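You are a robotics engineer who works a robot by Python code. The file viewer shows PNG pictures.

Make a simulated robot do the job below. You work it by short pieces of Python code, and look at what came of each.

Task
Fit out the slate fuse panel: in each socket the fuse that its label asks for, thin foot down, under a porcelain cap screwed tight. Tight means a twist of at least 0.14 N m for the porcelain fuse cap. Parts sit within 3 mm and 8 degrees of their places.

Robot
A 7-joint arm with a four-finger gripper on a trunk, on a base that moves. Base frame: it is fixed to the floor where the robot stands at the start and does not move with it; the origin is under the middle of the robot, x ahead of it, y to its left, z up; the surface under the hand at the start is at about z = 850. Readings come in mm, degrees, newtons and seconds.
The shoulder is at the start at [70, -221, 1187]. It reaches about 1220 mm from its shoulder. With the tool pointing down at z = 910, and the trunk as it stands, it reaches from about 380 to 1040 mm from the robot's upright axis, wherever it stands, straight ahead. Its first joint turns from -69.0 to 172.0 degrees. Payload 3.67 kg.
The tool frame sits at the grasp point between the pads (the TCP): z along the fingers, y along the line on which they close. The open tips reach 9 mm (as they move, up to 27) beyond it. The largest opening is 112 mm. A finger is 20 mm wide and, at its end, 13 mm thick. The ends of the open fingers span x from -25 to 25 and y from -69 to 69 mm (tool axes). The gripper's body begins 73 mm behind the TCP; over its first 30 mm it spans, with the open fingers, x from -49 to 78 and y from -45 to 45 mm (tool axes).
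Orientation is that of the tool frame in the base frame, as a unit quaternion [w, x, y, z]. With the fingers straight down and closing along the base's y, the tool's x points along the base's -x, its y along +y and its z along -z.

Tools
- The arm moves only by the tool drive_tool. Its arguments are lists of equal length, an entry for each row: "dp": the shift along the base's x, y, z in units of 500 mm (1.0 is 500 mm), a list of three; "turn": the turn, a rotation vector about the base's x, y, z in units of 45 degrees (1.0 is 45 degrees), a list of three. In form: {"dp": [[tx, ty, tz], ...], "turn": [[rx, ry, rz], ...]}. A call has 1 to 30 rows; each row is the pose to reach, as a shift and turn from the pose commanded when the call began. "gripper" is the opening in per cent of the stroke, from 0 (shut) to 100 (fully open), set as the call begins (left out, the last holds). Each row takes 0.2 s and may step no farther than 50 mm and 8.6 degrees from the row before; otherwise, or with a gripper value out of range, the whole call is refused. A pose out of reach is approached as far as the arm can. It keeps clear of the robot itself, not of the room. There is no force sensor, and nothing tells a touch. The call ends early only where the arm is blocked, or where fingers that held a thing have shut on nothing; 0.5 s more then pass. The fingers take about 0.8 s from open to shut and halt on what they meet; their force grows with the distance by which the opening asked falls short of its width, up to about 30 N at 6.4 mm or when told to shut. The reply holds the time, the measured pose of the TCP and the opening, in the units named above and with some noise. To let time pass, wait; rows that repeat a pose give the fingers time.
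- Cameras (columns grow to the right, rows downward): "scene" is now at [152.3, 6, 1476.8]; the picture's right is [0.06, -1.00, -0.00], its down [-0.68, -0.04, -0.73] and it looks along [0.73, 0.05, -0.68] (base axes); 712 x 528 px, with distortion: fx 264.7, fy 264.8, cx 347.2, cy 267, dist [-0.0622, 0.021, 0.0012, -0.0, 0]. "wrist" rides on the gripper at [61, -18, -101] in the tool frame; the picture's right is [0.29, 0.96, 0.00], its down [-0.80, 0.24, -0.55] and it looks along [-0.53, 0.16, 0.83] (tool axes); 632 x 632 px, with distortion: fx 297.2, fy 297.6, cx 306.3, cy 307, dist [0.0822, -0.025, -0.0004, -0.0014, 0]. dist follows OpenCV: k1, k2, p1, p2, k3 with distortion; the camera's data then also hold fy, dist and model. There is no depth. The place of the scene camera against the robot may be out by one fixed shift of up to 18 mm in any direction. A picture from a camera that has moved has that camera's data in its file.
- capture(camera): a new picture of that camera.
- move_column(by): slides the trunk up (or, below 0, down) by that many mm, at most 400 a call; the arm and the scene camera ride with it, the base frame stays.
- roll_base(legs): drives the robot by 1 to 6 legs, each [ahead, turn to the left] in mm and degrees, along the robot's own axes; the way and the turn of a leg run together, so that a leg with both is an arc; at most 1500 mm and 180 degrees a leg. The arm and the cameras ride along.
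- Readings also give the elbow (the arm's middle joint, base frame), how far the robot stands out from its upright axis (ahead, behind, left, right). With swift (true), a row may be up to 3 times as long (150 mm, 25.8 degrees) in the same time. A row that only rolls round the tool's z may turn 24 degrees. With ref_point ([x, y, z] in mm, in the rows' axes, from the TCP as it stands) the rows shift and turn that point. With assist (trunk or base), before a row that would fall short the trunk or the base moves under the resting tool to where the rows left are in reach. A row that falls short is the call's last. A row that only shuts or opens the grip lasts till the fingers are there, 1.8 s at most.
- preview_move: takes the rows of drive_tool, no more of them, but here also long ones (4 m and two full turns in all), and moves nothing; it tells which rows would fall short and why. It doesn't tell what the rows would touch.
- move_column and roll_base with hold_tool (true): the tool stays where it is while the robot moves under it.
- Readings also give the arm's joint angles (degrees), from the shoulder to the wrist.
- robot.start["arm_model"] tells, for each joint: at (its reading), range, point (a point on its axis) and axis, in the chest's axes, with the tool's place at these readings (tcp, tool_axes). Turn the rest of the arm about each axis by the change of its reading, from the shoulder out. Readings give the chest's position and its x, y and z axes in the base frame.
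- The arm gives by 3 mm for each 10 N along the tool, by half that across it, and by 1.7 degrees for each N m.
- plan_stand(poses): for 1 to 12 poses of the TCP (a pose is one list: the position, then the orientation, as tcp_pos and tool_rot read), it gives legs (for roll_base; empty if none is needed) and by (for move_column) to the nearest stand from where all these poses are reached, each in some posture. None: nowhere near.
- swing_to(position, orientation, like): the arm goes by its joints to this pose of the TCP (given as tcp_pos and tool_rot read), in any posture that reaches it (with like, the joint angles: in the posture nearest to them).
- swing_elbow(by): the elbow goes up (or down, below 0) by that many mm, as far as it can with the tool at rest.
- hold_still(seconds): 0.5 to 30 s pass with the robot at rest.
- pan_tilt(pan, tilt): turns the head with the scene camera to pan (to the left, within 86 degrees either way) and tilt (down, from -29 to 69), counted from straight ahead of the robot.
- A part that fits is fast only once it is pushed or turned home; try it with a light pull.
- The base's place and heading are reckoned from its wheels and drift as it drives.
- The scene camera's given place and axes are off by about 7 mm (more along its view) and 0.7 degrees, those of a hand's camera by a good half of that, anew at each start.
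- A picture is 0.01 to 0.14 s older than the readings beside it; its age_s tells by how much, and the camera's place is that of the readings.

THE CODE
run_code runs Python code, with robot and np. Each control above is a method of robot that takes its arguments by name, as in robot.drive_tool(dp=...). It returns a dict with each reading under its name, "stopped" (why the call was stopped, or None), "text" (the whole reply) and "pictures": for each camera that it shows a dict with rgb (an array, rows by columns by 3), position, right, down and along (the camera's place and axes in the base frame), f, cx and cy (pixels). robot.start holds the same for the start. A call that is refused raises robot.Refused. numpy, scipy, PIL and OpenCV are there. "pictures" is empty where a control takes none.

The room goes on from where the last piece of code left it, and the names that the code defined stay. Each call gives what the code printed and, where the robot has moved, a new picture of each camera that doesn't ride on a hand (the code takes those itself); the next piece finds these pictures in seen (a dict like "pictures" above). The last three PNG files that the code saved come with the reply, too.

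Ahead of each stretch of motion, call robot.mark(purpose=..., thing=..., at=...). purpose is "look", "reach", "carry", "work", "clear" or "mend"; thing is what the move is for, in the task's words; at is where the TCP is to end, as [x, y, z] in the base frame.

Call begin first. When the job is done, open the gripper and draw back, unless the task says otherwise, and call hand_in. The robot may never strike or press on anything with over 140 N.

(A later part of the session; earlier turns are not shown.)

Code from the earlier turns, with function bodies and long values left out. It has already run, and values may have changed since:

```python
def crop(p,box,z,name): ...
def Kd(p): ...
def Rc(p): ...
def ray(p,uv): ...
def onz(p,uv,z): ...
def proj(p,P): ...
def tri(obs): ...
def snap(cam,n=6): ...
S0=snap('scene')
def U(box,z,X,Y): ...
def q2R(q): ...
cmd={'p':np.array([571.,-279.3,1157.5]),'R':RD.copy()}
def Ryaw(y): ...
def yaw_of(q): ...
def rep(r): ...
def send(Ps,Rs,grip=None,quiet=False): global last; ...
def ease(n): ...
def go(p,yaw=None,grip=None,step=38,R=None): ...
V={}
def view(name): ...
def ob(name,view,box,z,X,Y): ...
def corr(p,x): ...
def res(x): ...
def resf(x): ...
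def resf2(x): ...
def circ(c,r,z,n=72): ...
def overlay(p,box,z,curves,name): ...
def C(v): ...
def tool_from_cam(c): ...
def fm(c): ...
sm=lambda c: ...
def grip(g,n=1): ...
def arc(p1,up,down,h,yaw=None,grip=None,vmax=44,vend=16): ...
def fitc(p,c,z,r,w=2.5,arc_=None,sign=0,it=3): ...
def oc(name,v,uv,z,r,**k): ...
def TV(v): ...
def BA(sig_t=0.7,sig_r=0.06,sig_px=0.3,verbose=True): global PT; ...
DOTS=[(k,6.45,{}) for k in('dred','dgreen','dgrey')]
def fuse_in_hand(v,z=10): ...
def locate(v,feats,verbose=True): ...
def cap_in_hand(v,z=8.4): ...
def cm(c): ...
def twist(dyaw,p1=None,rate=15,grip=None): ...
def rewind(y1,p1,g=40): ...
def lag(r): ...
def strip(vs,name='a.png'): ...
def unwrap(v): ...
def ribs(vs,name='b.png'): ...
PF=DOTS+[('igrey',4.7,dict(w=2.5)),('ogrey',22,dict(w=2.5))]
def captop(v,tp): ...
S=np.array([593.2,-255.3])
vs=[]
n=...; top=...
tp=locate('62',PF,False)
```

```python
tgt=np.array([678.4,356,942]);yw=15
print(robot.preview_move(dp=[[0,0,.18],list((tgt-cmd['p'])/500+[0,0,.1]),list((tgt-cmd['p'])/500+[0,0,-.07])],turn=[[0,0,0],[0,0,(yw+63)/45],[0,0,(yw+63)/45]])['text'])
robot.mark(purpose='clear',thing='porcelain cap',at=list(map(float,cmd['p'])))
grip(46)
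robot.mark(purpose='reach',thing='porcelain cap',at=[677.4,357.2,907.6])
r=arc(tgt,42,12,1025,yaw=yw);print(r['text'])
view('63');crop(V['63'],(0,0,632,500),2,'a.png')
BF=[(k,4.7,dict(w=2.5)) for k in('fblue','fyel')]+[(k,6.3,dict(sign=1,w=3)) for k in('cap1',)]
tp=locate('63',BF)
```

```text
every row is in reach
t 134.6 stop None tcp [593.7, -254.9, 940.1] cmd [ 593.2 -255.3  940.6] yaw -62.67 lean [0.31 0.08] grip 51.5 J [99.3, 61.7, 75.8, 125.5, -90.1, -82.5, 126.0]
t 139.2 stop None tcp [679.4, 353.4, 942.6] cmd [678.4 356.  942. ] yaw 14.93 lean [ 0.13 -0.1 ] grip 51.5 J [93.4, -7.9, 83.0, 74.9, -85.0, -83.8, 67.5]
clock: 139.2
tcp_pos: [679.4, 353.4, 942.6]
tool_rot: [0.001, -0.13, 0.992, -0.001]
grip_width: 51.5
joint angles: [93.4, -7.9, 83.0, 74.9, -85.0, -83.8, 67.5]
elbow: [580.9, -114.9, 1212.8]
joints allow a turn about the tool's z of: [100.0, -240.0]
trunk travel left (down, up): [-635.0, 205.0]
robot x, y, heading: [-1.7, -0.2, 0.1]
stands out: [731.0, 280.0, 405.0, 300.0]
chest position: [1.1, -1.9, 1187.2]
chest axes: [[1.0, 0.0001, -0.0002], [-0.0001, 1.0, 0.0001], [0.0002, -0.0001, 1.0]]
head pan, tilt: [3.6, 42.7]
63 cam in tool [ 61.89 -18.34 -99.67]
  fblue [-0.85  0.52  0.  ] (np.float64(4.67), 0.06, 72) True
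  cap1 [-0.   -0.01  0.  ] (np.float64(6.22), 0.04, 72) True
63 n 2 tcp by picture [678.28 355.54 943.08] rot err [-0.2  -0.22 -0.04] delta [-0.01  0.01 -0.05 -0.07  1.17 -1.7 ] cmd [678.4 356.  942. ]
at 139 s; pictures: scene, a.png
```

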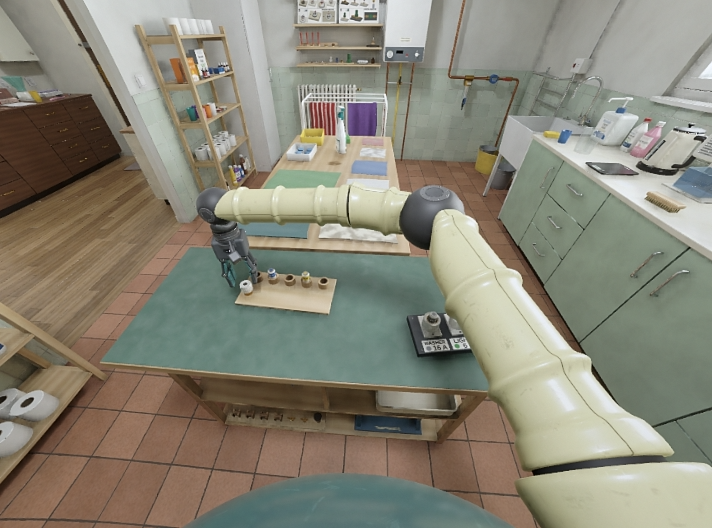

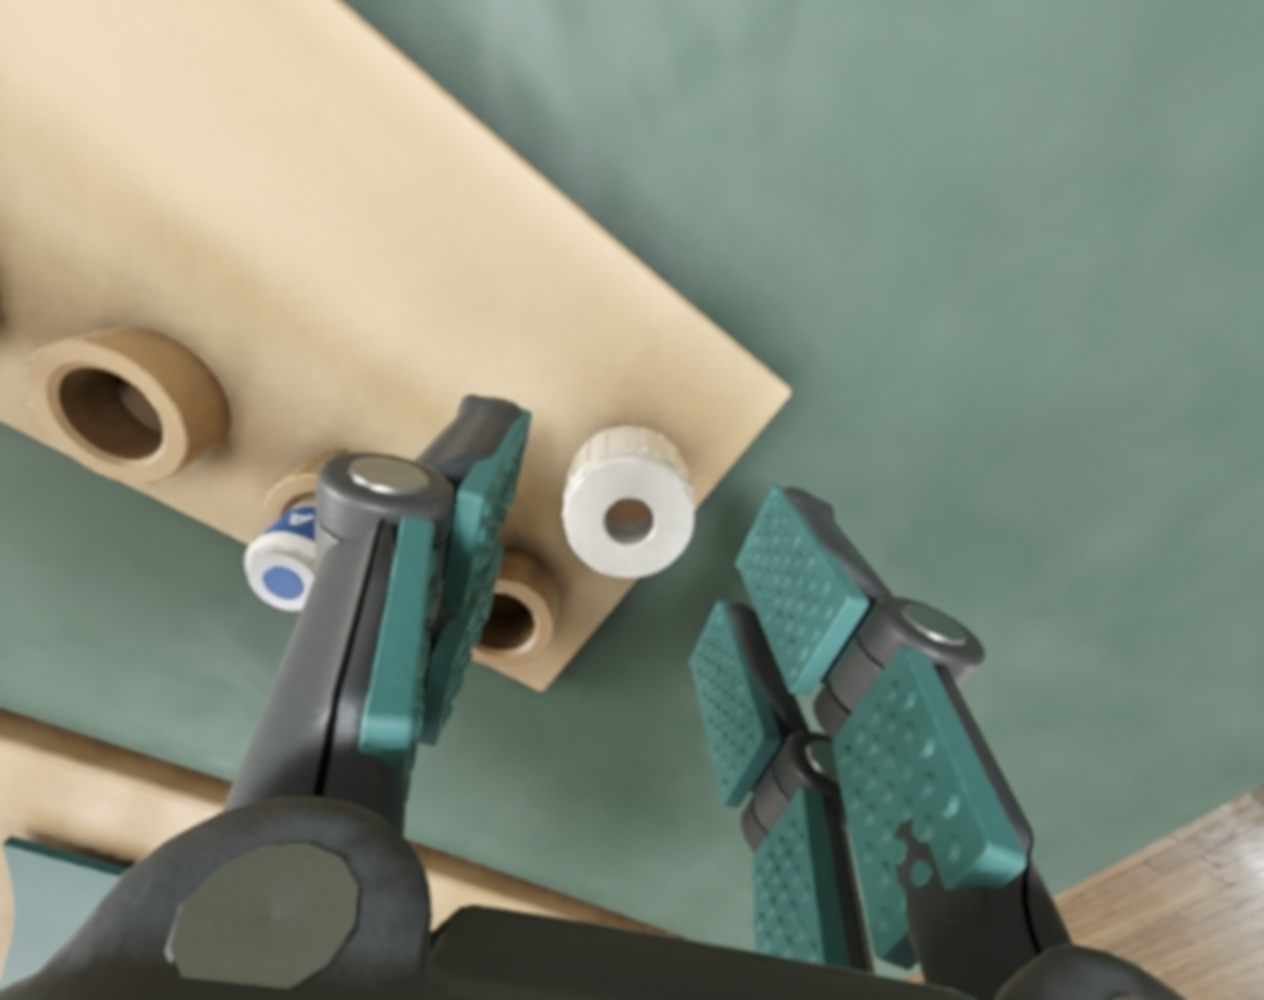

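```python
def reg(name,obs,r,z):
    for it in range(2):
        o=[]
        for v,a in obs:
            f_=fitc(C(v),onz(C(v),U((0,0),2,*a),z),z,r,w=1.5);o.append((C(v),proj(C(v),f_[0])[0]))
            if it:print(name,v,f_)
        PT[name],e=tri(o);z=PT[name][2]
    print(name,PT[name],e)
reg('sA',[('52',(367,31)),('1',(506,225))],3.1,870.5)
reg('sB',[('52',(226,351)),('6',(783,227)),('12',(1036,269))],3.1,870.5)
reg('sC',[('52',(481,179)),('1',(406,190)),('25',(121,101))],3.1,877)
reg('sD',[('52',(679,372)),('1',(206,151)),('25',(412,242))],3.1,877)
go([677.7,357.2,906.5],step=16)
view('64');tp=locate('64',BF,False)
e=PT['cap1'][:2]-tp[:2];print(e)
if np.linalg.norm(e)>2: go(cmd['p']+np.r_[e,0])
r=grip(25);assert 30<r['grip_width']<35
view('65');print(tp[2]-898.6,cap_in_hand('65'))
tgt=np.array([581.5,-181.2,988]);yw=220
pv=robot.preview_move(dp=[[0,0,.2],list((tgt-cmd['p'])/1000+[0,0,.1]),list((tgt-cmd['p'])/500)],turn=[[0,0,0],[0,0,(yw-15)/90],[0,0,(yw-15)/45]])['text'];print(pv);assert 'every row' in pv
robot.mark(purpose='carry',thing='porcelain cap',at=[581.4,-181.4,953])
r=arc(tgt,45,20,1035,yaw=yw);print(r['text'])
PF=DOTS+[(k,3.0,dict(w=2.2)) for k in('sA','sB','sC','sD')]
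view('66');crop(V['66'],(0,0,632,500),2,'a.png');print(cap_in_hand('66'));tp=locate('66',PF)
```

```text
sA 52 (array([ 608.25, -137.61,  870.71]), np.float64(2.75), 0.08, 72)
sA 1 (array([ 607.92, -137.74,  870.71]), np.float64(2.71), 0.11, 72)
sA [ 608.08 -137.68  870.71] [0.18, 0.18]
sB 52 (array([ 511.07, -152.81,  871.31]), np.float64(2.85), 0.12, 72)
sB 6 (array([ 511.03, -153.02,  871.31]), np.float64(2.75), 0.09, 72)
sB 12 (array([ 511.11, -152.9 ,  871.31]), np.float64(2.68), 0.13, 72)
sB [ 511.07 -152.91  871.31] [0.1, 0.12, 0.04]
sC 52 (array([ 608.26, -177.46,  878.49]), np.float64(1.54), 0.18, 72)
sC 1 (array([ 609.  , -176.8 ,  878.49]), np.float64(2.66), 0.11, 72)
sC 25 (array([ 608.84, -176.88,  878.49]), np.float64(2.96), 0.1, 72)
sC [ 608.71 -177.06  878.49] [0.6, 0.39, 0.22]
sD 52 (array([ 620.8 , -251.63,  878.4 ]), np.float64(2.57), 0.05, 72)
sD 1 (array([ 620.75, -250.89,  878.4 ]), np.float64(2.71), 0.07, 72)
sD 25 (array([ 620.87, -250.99,  878.4 ]), np.float64(2.63), 0.22, 66)
sD [ 620.81 -251.19  878.4 ] [0.43, 0.27, 0.2]
t 140.3 stop None tcp [678.8, 357.7, 906.5] cmd [677.7 357.2 906.5] yaw 14.93 lean [ 0.13 -0.1 ] grip 51.5 J [91.4, -8.5, 81.2, 74.2, -86.4, -81.9, 67.4]
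64 cam in tool [  61.31  -19.64 -100.66]
64 n 2 tcp by picture [677.87 358.45 905.87] rot err [-0.24 -0.27 -0.04] delta [ 0.01  0.02 -0.08  0.78  1.17  0.44] cmd [677.7 357.2 906.5]
[-0.47 -1.23]
t 141.0 stop None tcp [680.0, 357.3, 904.7] cmd [677.7 357.2 906.5] yaw 14.93 lean [ 0.13 -0.1 ] grip 31.8 J [91.4, -8.5, 81.2, 74.1, -86.4, -81.9, 67.4]
65 cam in tool [  62.    -19.15 -101.76]
7.2654490972379335 (array([-0.77,  0.09,  8.4 ]), np.float64(16.76), 0.13, 72)
every row is in reach
t 147.4 stop None tcp [581.0, -183.7, 989.2] cmd [ 581.5 -181.2  988. ] yaw -139.87 lean [0. 0.] grip 31.8 J [90.2, 55.2, 92.6, 126.9, -88.3, -92.2, -148.3]
clock: 147.4
tcp_pos: [581.0, -183.7, 989.2]
tool_rot: [0.0, 0.939, 0.343, 0.0]
grip_width: 31.8
joint angles: [90.2, 55.2, 92.6, 126.9, -88.3, -92.2, -148.3]
elbow: [399.0, -627.0, 1190.4]
joints allow a turn about the tool's z of: [320.0, -20.0]
trunk travel left (down, up): [-635.0, 205.0]
robot x, y, heading: [-1.7, -0.2, 0.1]
stands out: [637.0, 280.0, 300.0, 707.0]
chest position: [0.1, -0.6, 1188.5]
chest axes: [[1.0, -0.0002, -0.0001], [0.0002, 1.0, 0.0006], [0.0001, -0.0006, 1.0]]
head pan, tilt: [3.6, 42.7]
66 cam in tool [  60.22  -17.9  -100.2 ]
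(array([-0.9 ,  0.03,  8.4 ]), np.float64(16.49), 0.22, 72)
  dred [ 0.99 -4.01  0.  ] (np.float64(6.83), 0.58, 72) False
  dgreen [-0.42  0.59  0.  ] (np.float64(5.29), 0.54, 72) False
  dgrey [2.64 1.34 0.  ] (np.float64(7.29), 0.49, 72) False
  sA [-0.   -0.07  0.  ] (np.float64(2.74), 0.06, 72) True
  sB [0.04 0.09 0.  ] (np.float64(2.85), 0.12, 72) True
  sC [0.66 0.25 0.  ] (np.float64(2.48), 0.08, 72) False
  sD [-0.94 -0.44  0.  ] (np.float64(3.02), 0.23, 72) False
66 n 2 tcp by picture [ 581.01 -184.36  989.45] rot err [-0.01  0.08  0.12] delta [ 0.01  0.   -0.04  0.7  -1.2  -0.89] cmd [ 581.5 -181.2  988. ]
at 147 s; pictures: scene, a.png
```

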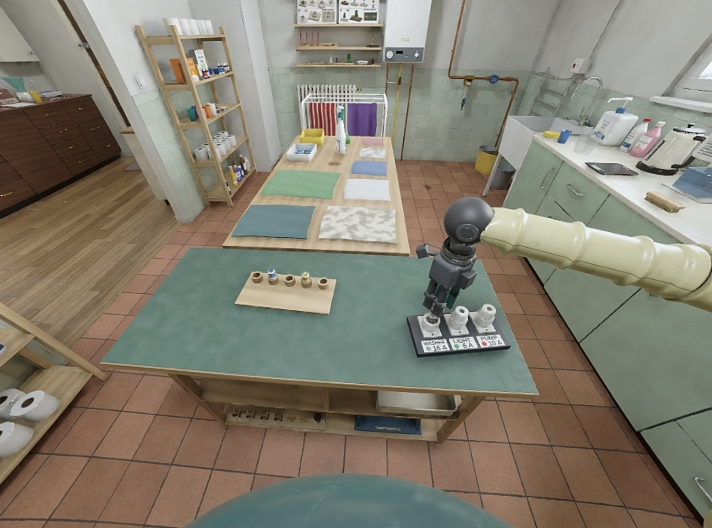

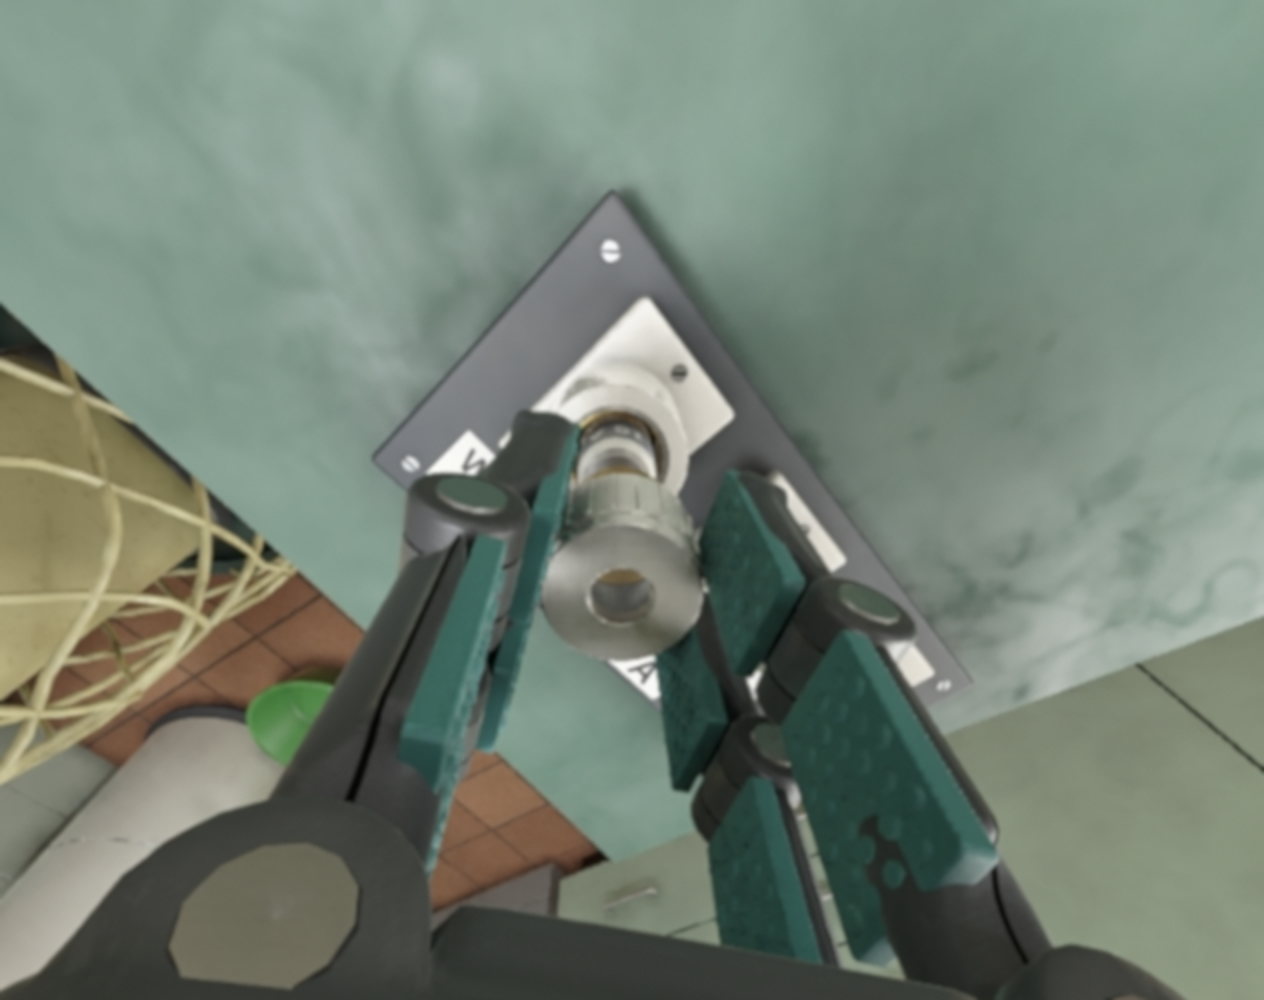

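```python
PT['sC']=np.array([609.0,-176.9,878.5]);PF=DOTS+[(k,2.75,dict(w=2.2)) for k in('sA','sB','sC','sD')]
go([581.9,-179.4,976],step=10)
view('67');tp=locate('67',PF,False)
e=np.array([581.6,-181.3])-tp[:2];print(e)
assert np.linalg.norm(e)<1.5
go(np.r_[cmd['p'][:2]+e*.8,949.3],step=6)
view('68');tp=locate('68',PF,False);print(cap_in_hand('68'),captop('68',tp))
strip(['66','67','68'])
```

```text
t 148.9 stop None tcp [583.4, -180.6, 977.5] cmd [ 581.9 -179.4  976. ] yaw -140.01 lean [0. 0.] grip 31.8 J [89.7, 54.9, 91.7, 126.8, -89.3, -91.3, -148.1]
67 cam in tool [  58.17  -18.16 -100.4 ]
67 n 3 tcp by picture [ 582.05 -182.12  977.51] rot err [0.05 0.05 0.08] delta [ 0.01  0.01 -0.06  1.   -1.22 -0.53] cmd [ 581.9 -179.4  976. ]
[-0.45  0.82]
t 150.1 stop None tcp [583.0, -181.6, 951.7] cmd [ 581.54 -178.75  949.3 ] yaw -140.01 lean [-0.07 -0.15] grip 31.8 J [87.8, 54.8, 90.6, 126.8, -91.7, -89.9, -148.0]
68 cam in tool [ 59.36 -17.75 -99.37]
68 n 4 tcp by picture [ 581.36 -181.6   951.31] rot err [-0.03  0.13  0.03] delta [-0.01  0.   -0.05  0.52 -2.84 -1.2 ] cmd [ 581.54 -178.75  949.3 ]
(array([-0.66,  0.18,  8.4 ]), np.float64(16.62), 0.25, 72) 944.0460674547421
at 150 s; pictures: scene, a.png
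```

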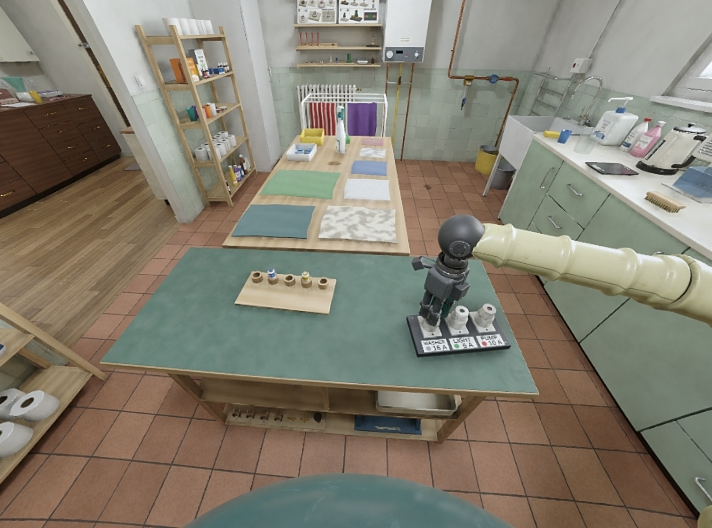

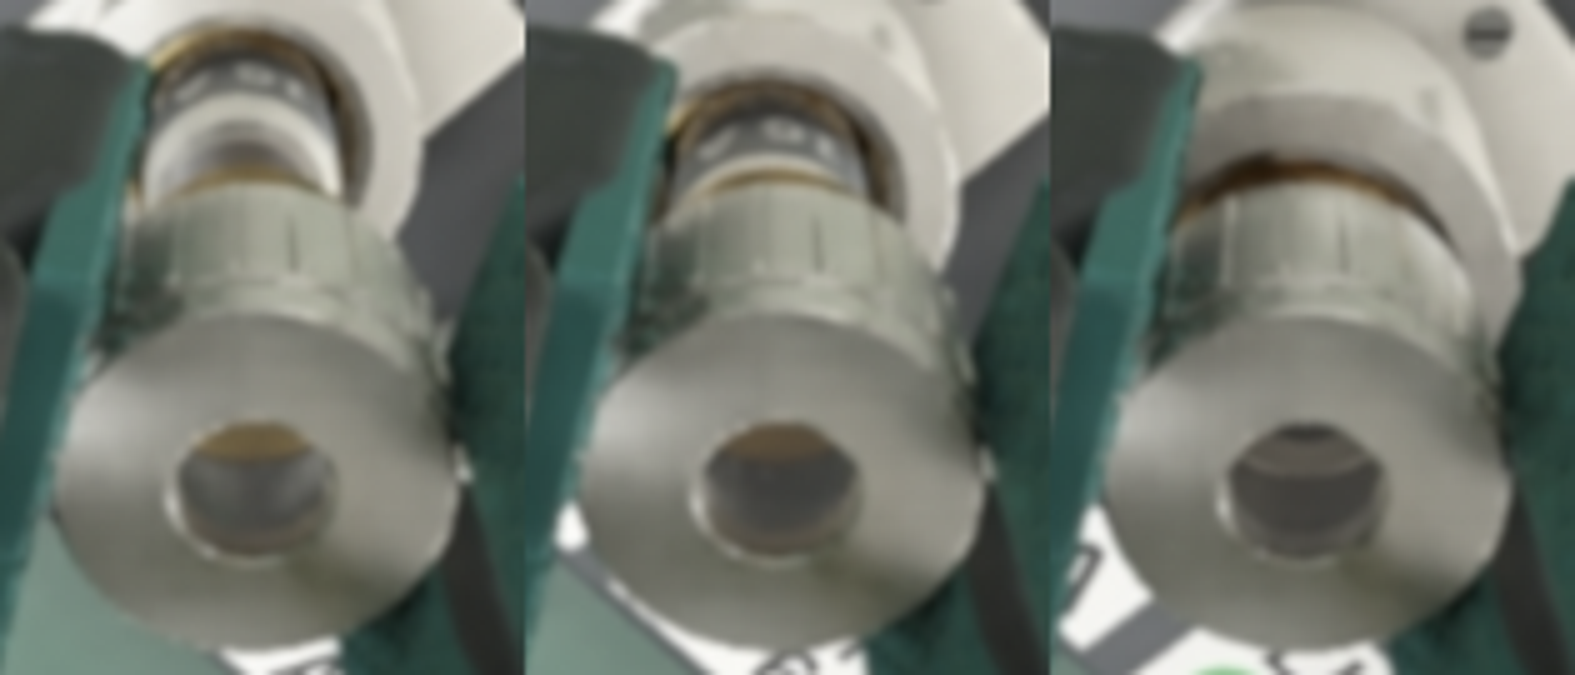

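```python
robot.mark(purpose='work',thing='porcelain cap',at=[581.4,-181.4,941])
S=np.array([581.5,-180.5])
r=twist(-312,np.r_[S,945.8],rate=17)
view('69');tp=locate('69',PF,False);top=captop('69',tp);print('top',top)
vs=['68','69'];n=70
if top<942 and lag(r)<.5 and not r['stopped']:
  for i in range(2):
    r=rewind(226,np.r_[S,top+8.3]);assert not r['stopped']
    grip(24.5);view(str(n));vs.append(str(n));n+=1
    r=twist(-318,np.r_[S,top+8.3-4.0],rate=17)
    v=str(n);n+=1;view(v);vs.append(v);tp=locate(v,PF,False);t2=captop(v,tp);print('top',t2)
    if lag(r)>.5 or r['stopped'] or top-t2<2.3: break
    top-=3.4
strip(vs);ribs(vs)
```

```text
t 154.4 stop None tcp [581.6, -181.1, 946.9] cmd [ 581.5 -180.5  945.8] yaw -91.94 lean [-0.01 -0.32] grip 31.8 J [84.9, 54.7, 93.6, 126.8, -92.8, -91.6, 163.9]
  yaw lag 0.06
69 cam in tool [  60.53  -18.77 -101.15]
69 n 3 tcp by picture [ 581.72 -181.31  947.69] rot err [-0.39  0.09  0.36] delta [ 0.01  0.04 -0.3   0.47 -0.99 -0.51] cmd [ 581.5 -180.5  945.8]
top 940.624503624585
t 158.3 stop None tcp [581.2, -178.8, 949.7] cmd [ 581.5  -180.5   948.92] yaw -133.84 lean [-0.21 -0.09] grip 44.5 J [88.1, 54.7, 90.3, 126.8, -91.6, -89.9, -154.1]
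t 159.0 stop None tcp [581.9, -181.6, 950.6] cmd [ 581.5  -180.5   948.92] yaw -133.84 lean [-0.21 -0.09] grip 31.4 J [88.1, 54.8, 90.3, 126.8, -91.6, -89.8, -154.2]
70 cam in tool [ 61.26 -18.86 -99.4 ]
t 163.3 stop None tcp [582.0, -181.8, 945.2] cmd [ 581.5  -180.5   944.92] yaw -92.11 lean [-0.   -0.16] grip 31.4 J [84.2, 54.8, 94.0, 126.8, -93.1, -91.5, 164.1]
  yaw lag -0.11
71 cam in tool [  61.62  -19.88 -101.38]
71 n 3 tcp by picture [ 581.86 -181.11  945.97] rot err [-0.11  0.16  0.05] delta [-0.    0.06 -0.26  0.12  0.12 -0.4 ] cmd [ 581.5  -180.5   944.92]
top 938.0852013437626
t 167.2 stop None tcp [580.4, -182.3, 945.4] cmd [ 581.5  -180.5   945.52] yaw -133.69 lean [-0.15  0.06] grip 44.3 J [87.5, 55.0, 90.2, 126.8, -92.1, -89.4, -154.4]
t 167.7 stop None tcp [580.4, -182.5, 945.0] cmd [ 581.5  -180.5   945.52] yaw -133.69 lean [-0.15  0.06] grip 31.9 J [87.5, 55.0, 90.2, 126.8, -92.0, -89.4, -154.5]
72 cam in tool [  61.4   -17.54 -101.92]
t 171.9 stop None tcp [582.7, -180.8, 942.6] cmd [ 581.5  -180.5   941.52] yaw -92.11 lean [-0.09 -0.4 ] grip 31.9 J [84.3, 54.7, 93.5, 126.8, -93.4, -91.4, 164.0]
  yaw lag -0.11
73 cam in tool [  60.59  -20.4  -100.41]
73 n 3 tcp by picture [ 581.86 -181.6   942.28] rot err [-0.37  0.22  0.28] delta [-0.01  0.05 -0.29 -0.39 -0.3  -0.24] cmd [ 581.5  -180.5   941.52]
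top 933.8561759815756
at 172 s; pictures: scene, a.png, b.png
```

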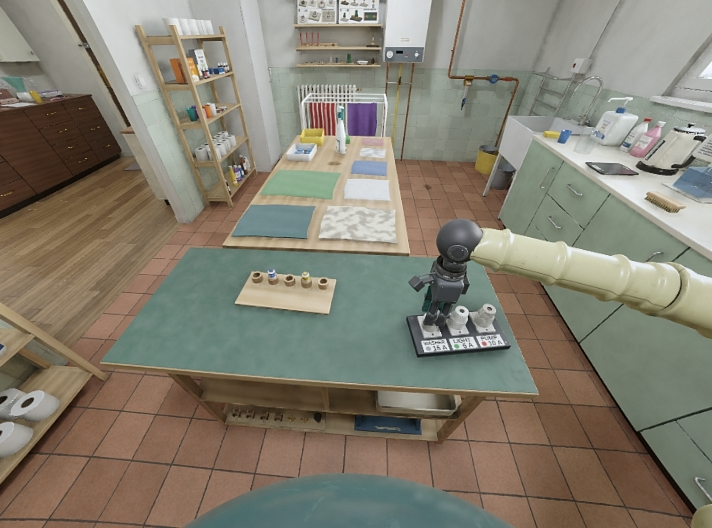

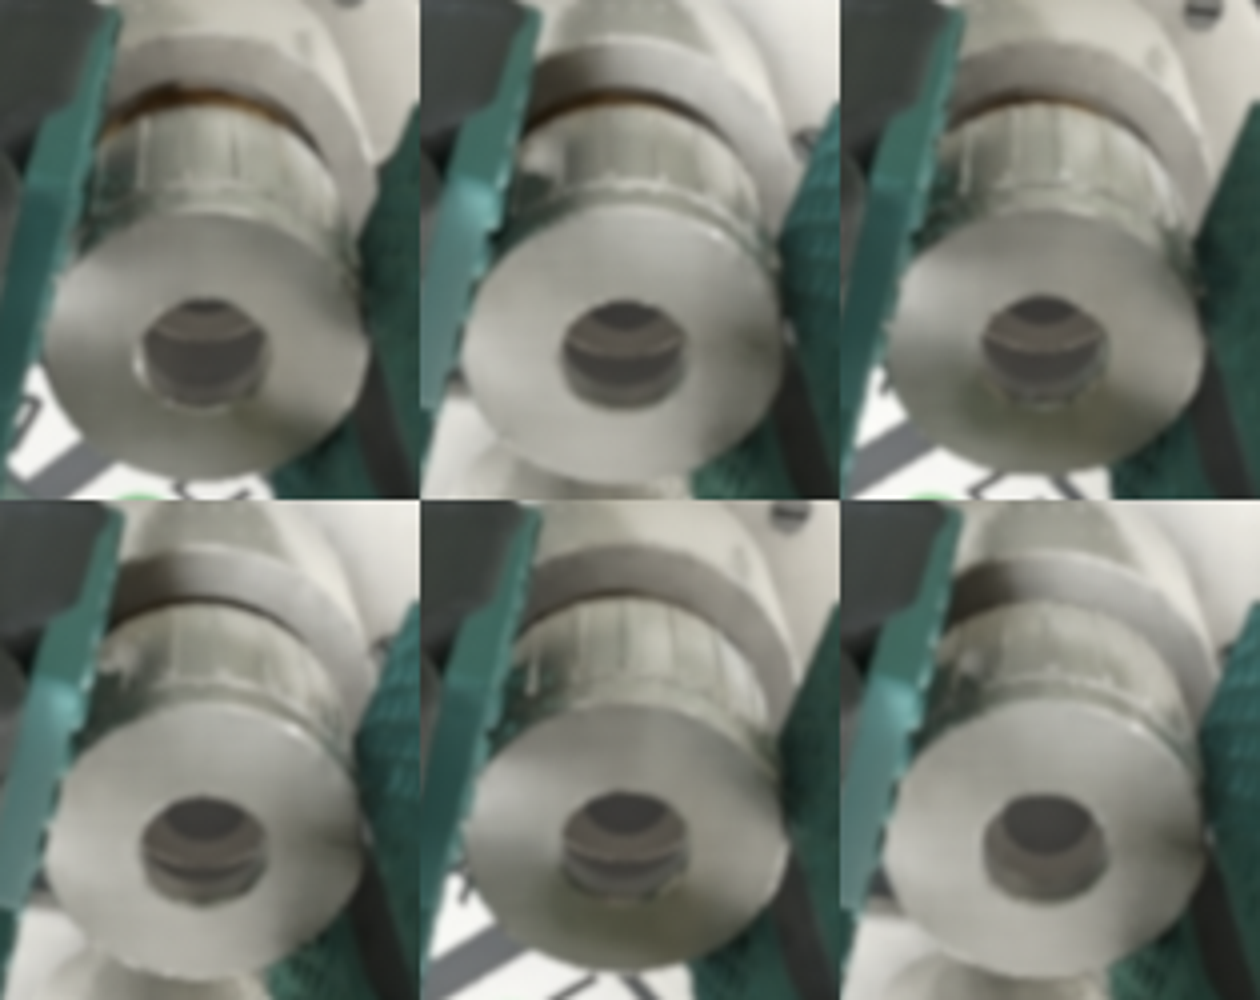

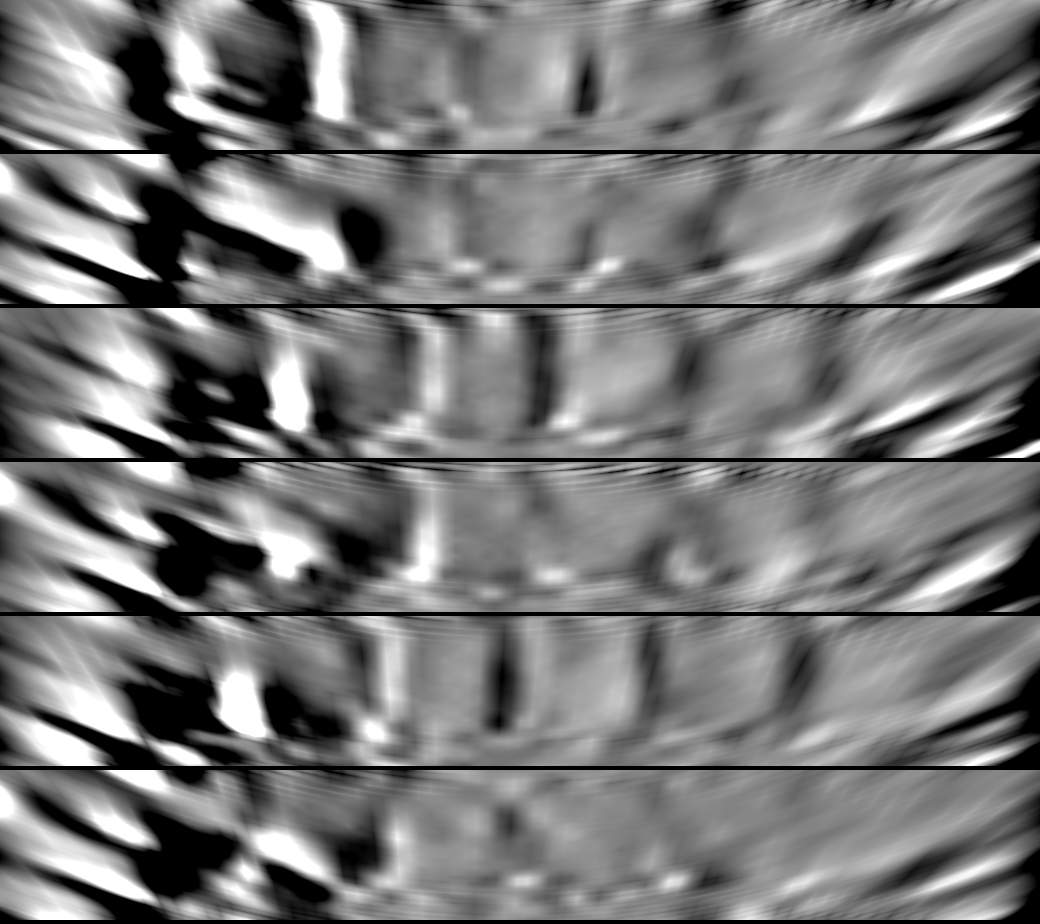

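```python
r=rewind(88,np.r_[S,942.0])
grip(22);view('74')
r=twist(-142,np.r_[S,940.7],rate=12);view('75');tp=locate('75',PF,False);print(captop('75',tp))
r=twist(-13,rate=5);view('76');tp=locate('76',PF,False);print(captop('76',tp))
strip(['74','75','76']);ribs(['73','74','75','76'])
```

```text
t 174.6 stop None tcp [582.3, -180.9, 943.7] cmd [ 581.5 -180.5  942. ] yaw 88.38 lean [0.   0.32] grip 44.7 J [86.3, 55.0, 91.4, 126.8, -92.6, -89.7, -16.6]
t 175.2 stop None tcp [582.3, -181.6, 942.8] cmd [ 581.5 -180.5  942. ] yaw 87.89 lean [-0.07  0.57] grip 32.0 J [86.3, 55.0, 91.4, 126.8, -92.4, -89.7, -16.1]
74 cam in tool [  60.47  -18.21 -101.23]
t 178.2 stop None tcp [582.5, -181.3, 941.1] cmd [ 581.5 -180.5  940.7] yaw -53.59 lean [ 0.1  -0.05] grip 32.0 J [83.9, 54.8, 93.9, 126.8, -93.6, -91.4, 125.4]
  yaw lag 0.41
75 cam in tool [  61.58  -20.47 -101.63]
75 n 4 tcp by picture [ 582.21 -182.03  942.  ] rot err [-0.11 -0.12  0.51] delta [-0.    0.06 -0.08 -0.72  0.03 -0.11] cmd [ 581.5 -180.5  940.7]
932.2705436927151
t 179.2 stop None tcp [582.2, -180.9, 941.0] cmd [ 581.5 -180.5  940.7] yaw -66.17 lean [-0.13 -0.19] grip 30.9 J [84.6, 54.8, 93.1, 126.8, -93.3, -91.0, 138.0]
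  yaw lag 0.83
76 cam in tool [  61.14  -19.48 -100.67]
76 n 4 tcp by picture [ 581.81 -181.61  941.68] rot err [-0.24  0.03  1.  ] delta [ 0.02  0.04 -0.08 -0.35 -1.16 -0.79] cmd [ 581.5 -180.5  940.7]
932.9882446939343
at 179 s; pictures: scene, a.png, b.png
```

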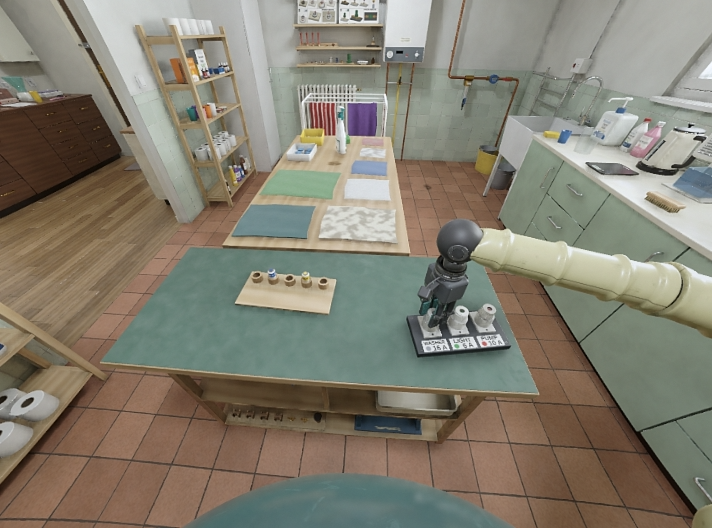

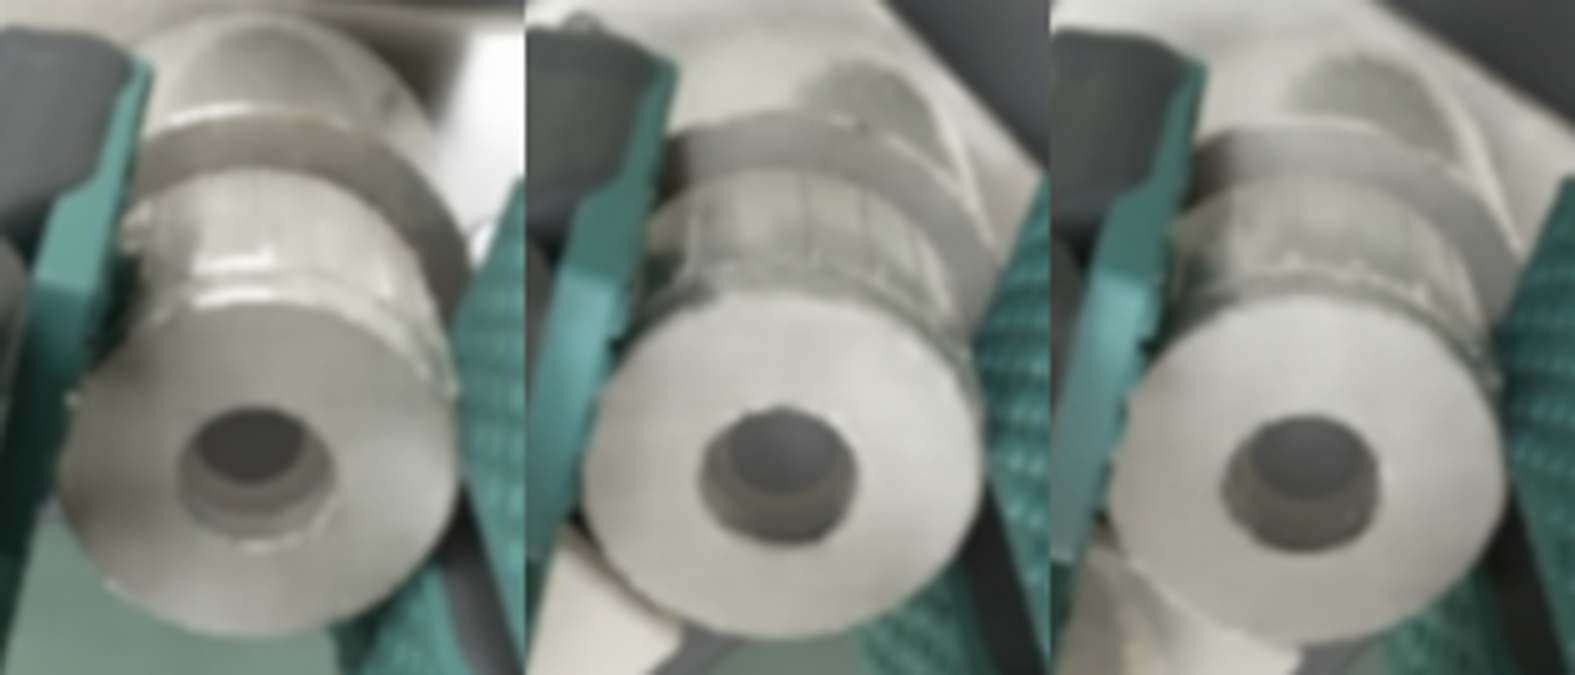

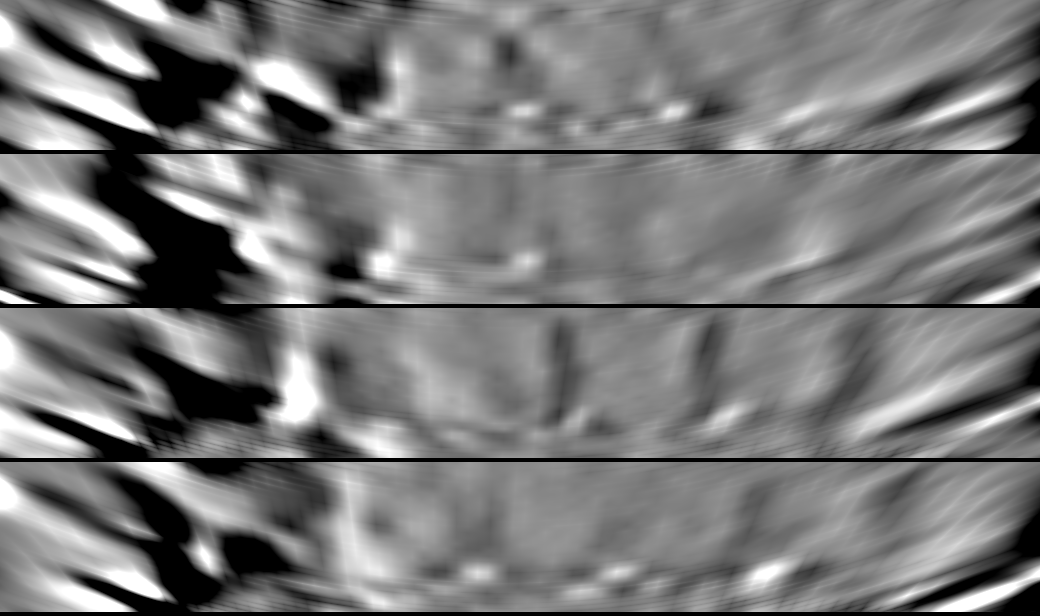

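```python
robot.mark(purpose='clear',thing='porcelain cap',at=[581.5,-180.5,1100])
grip(46)
go([581.5,-180.5,1100])
view('77');tp=locate('77',PF,False)
for s in('sgrey','sgreen','sred'):
    try: o=fitc(C('77'),PT[s],932.8,6.3,w=2);print(s,o[0]-PT[s],o[1:])
    except Exception as e: print(s,'hidden')
S3=snap('scene')
crop(V['77'],(60,60,460,400),3,'a.png');crop(np.vstack([S0['rgb'][255:365,225:525],S3['rgb'][255:365,225:525]]),(0,0,300,220),5,'b.png')
```

```text
t 179.8 stop None tcp [582.5, -180.9, 940.6] cmd [ 581.5 -180.5  940.7] yaw -66.74 lean [-0.06 -0.1 ] grip 51.3 J [84.6, 54.8, 93.0, 126.8, -93.3, -90.9, 138.7]
t 181.3 stop None tcp [582.3, -182.5, 1100.1] cmd [ 581.5 -180.5 1100. ] yaw -66.74 lean [-0.1   0.06] grip 51.3 J [96.7, 53.9, 99.3, 124.5, -78.2, -99.9, 138.8]
77 cam in tool [  59.52  -18.68 -100.08]
77 n 4 tcp by picture [ 582.53 -183.71 1100.25] rot err [-0.09  0.07  0.24] delta [ 0.02  0.01 -0.1   0.74 -1.2  -0.82] cmd [ 581.5 -180.5 1100. ]
sgrey [ 0.22 -0.45 27.12] (np.float64(6.21), 0.12, 72)
sgreen [ 0.03 -0.12 27.04] (np.float64(6.16), 0.08, 72)
sred [-0.29  0.08 26.96] (np.float64(5.99), 0.17, 71)
at 181 s; pictures: scene, a.png, b.png
```

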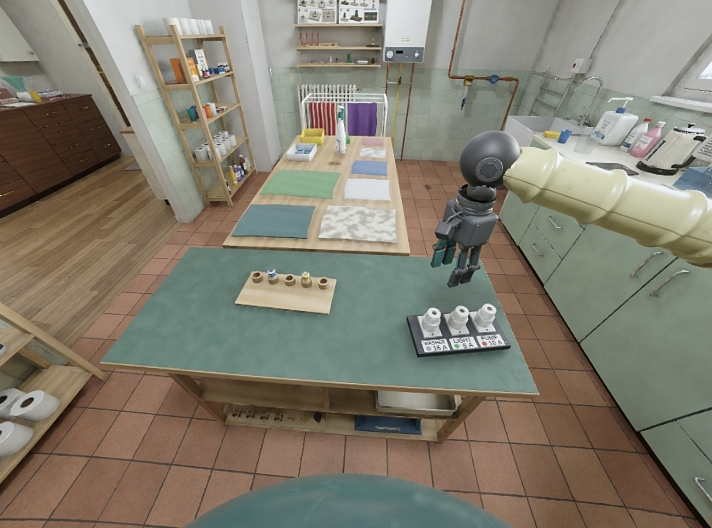

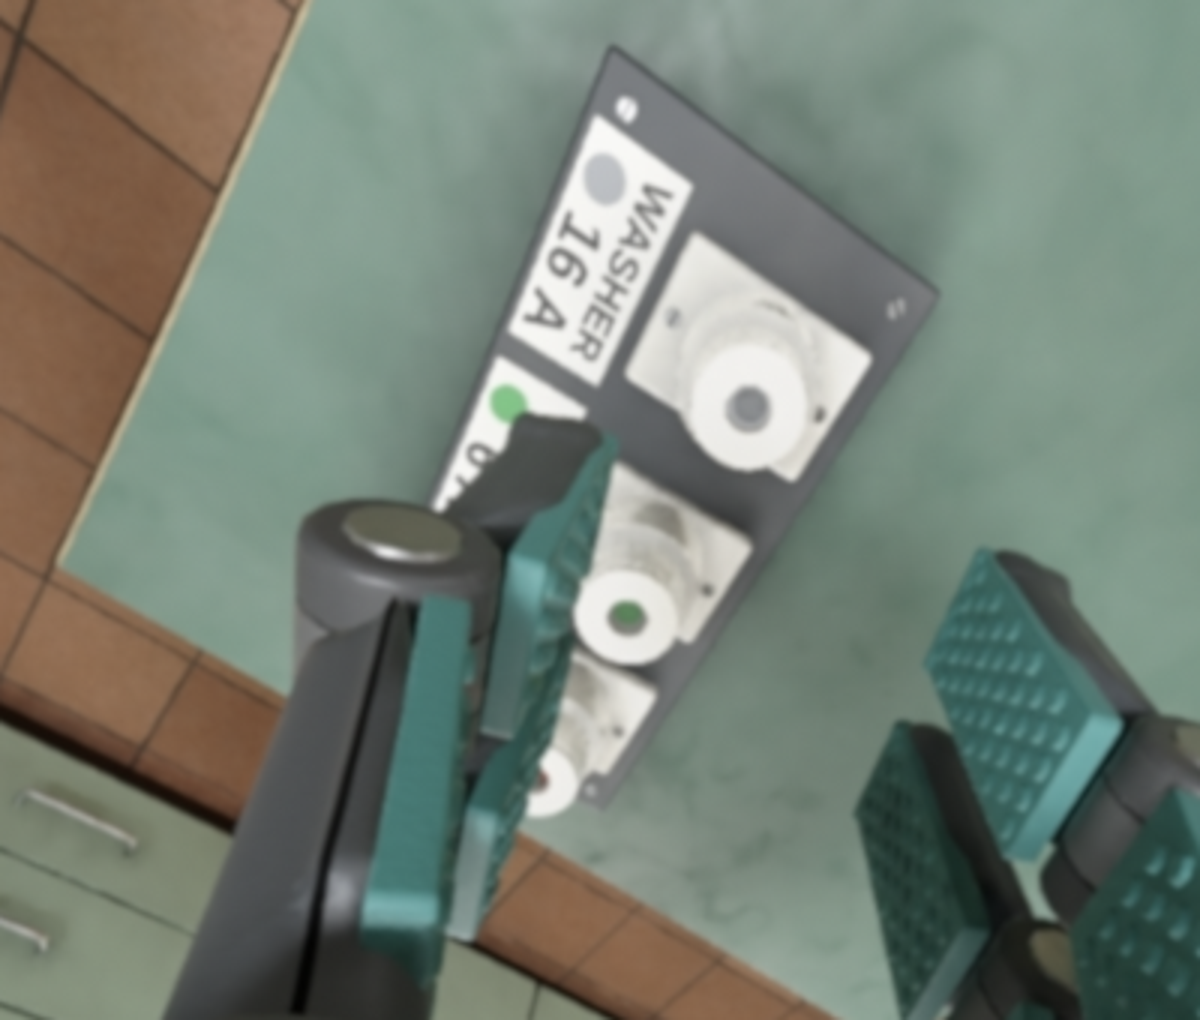

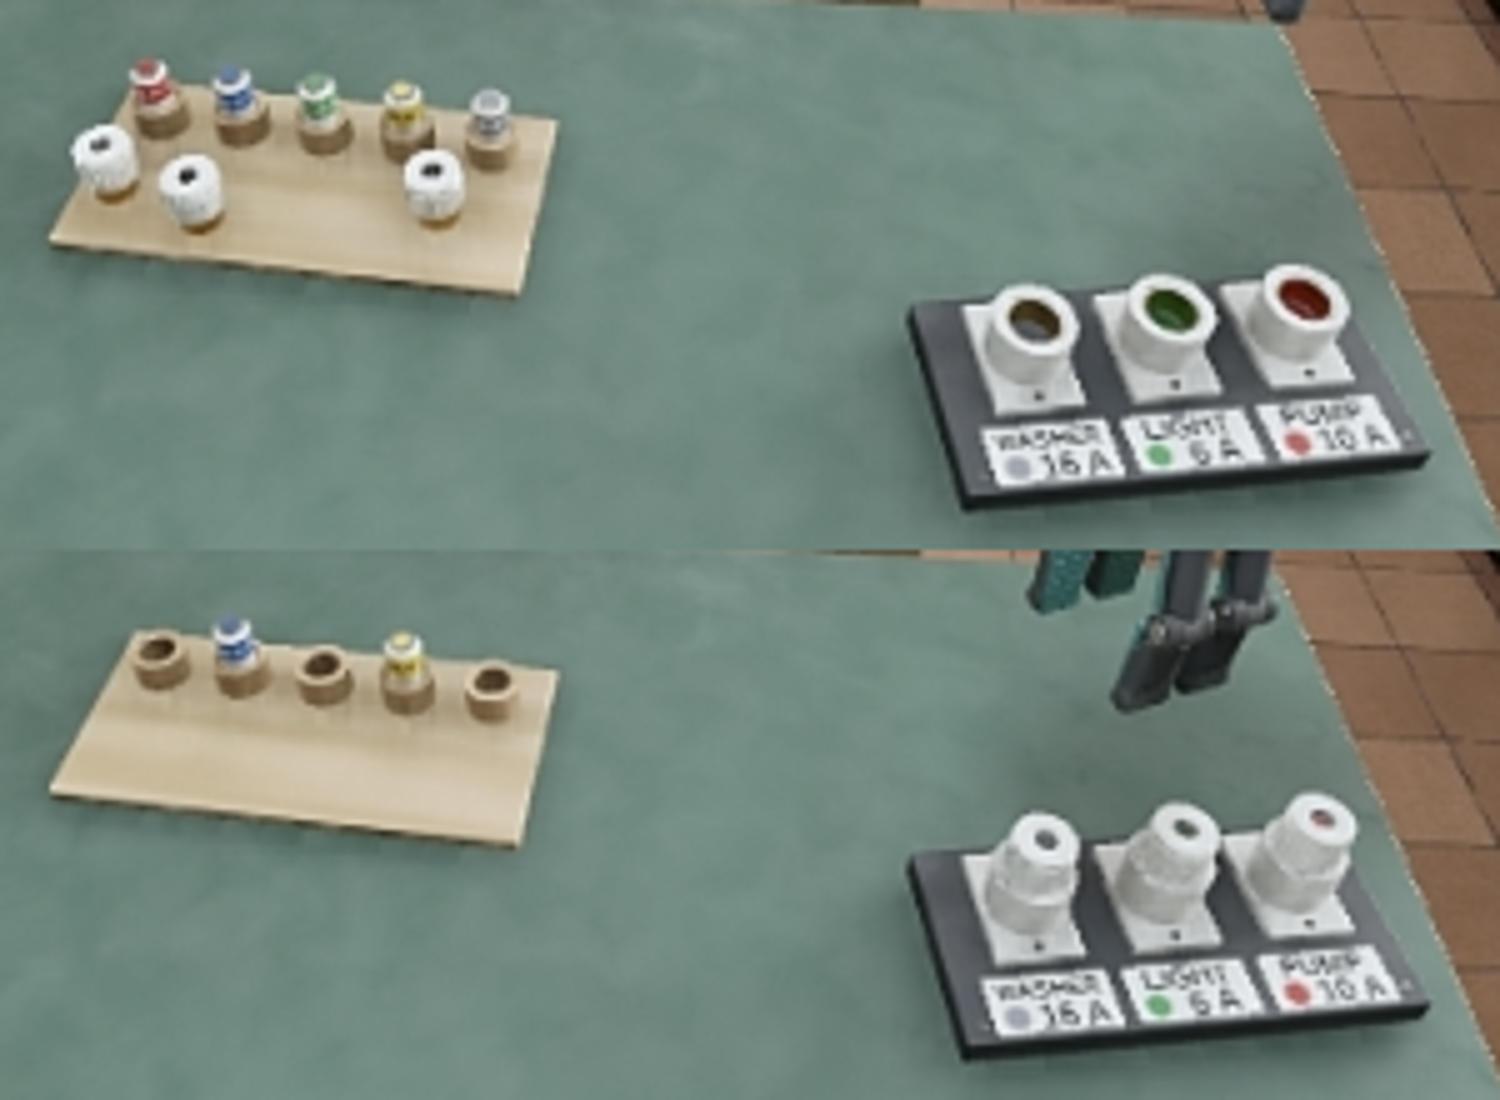

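Request:
hand_in()

```text
Handed in.
```

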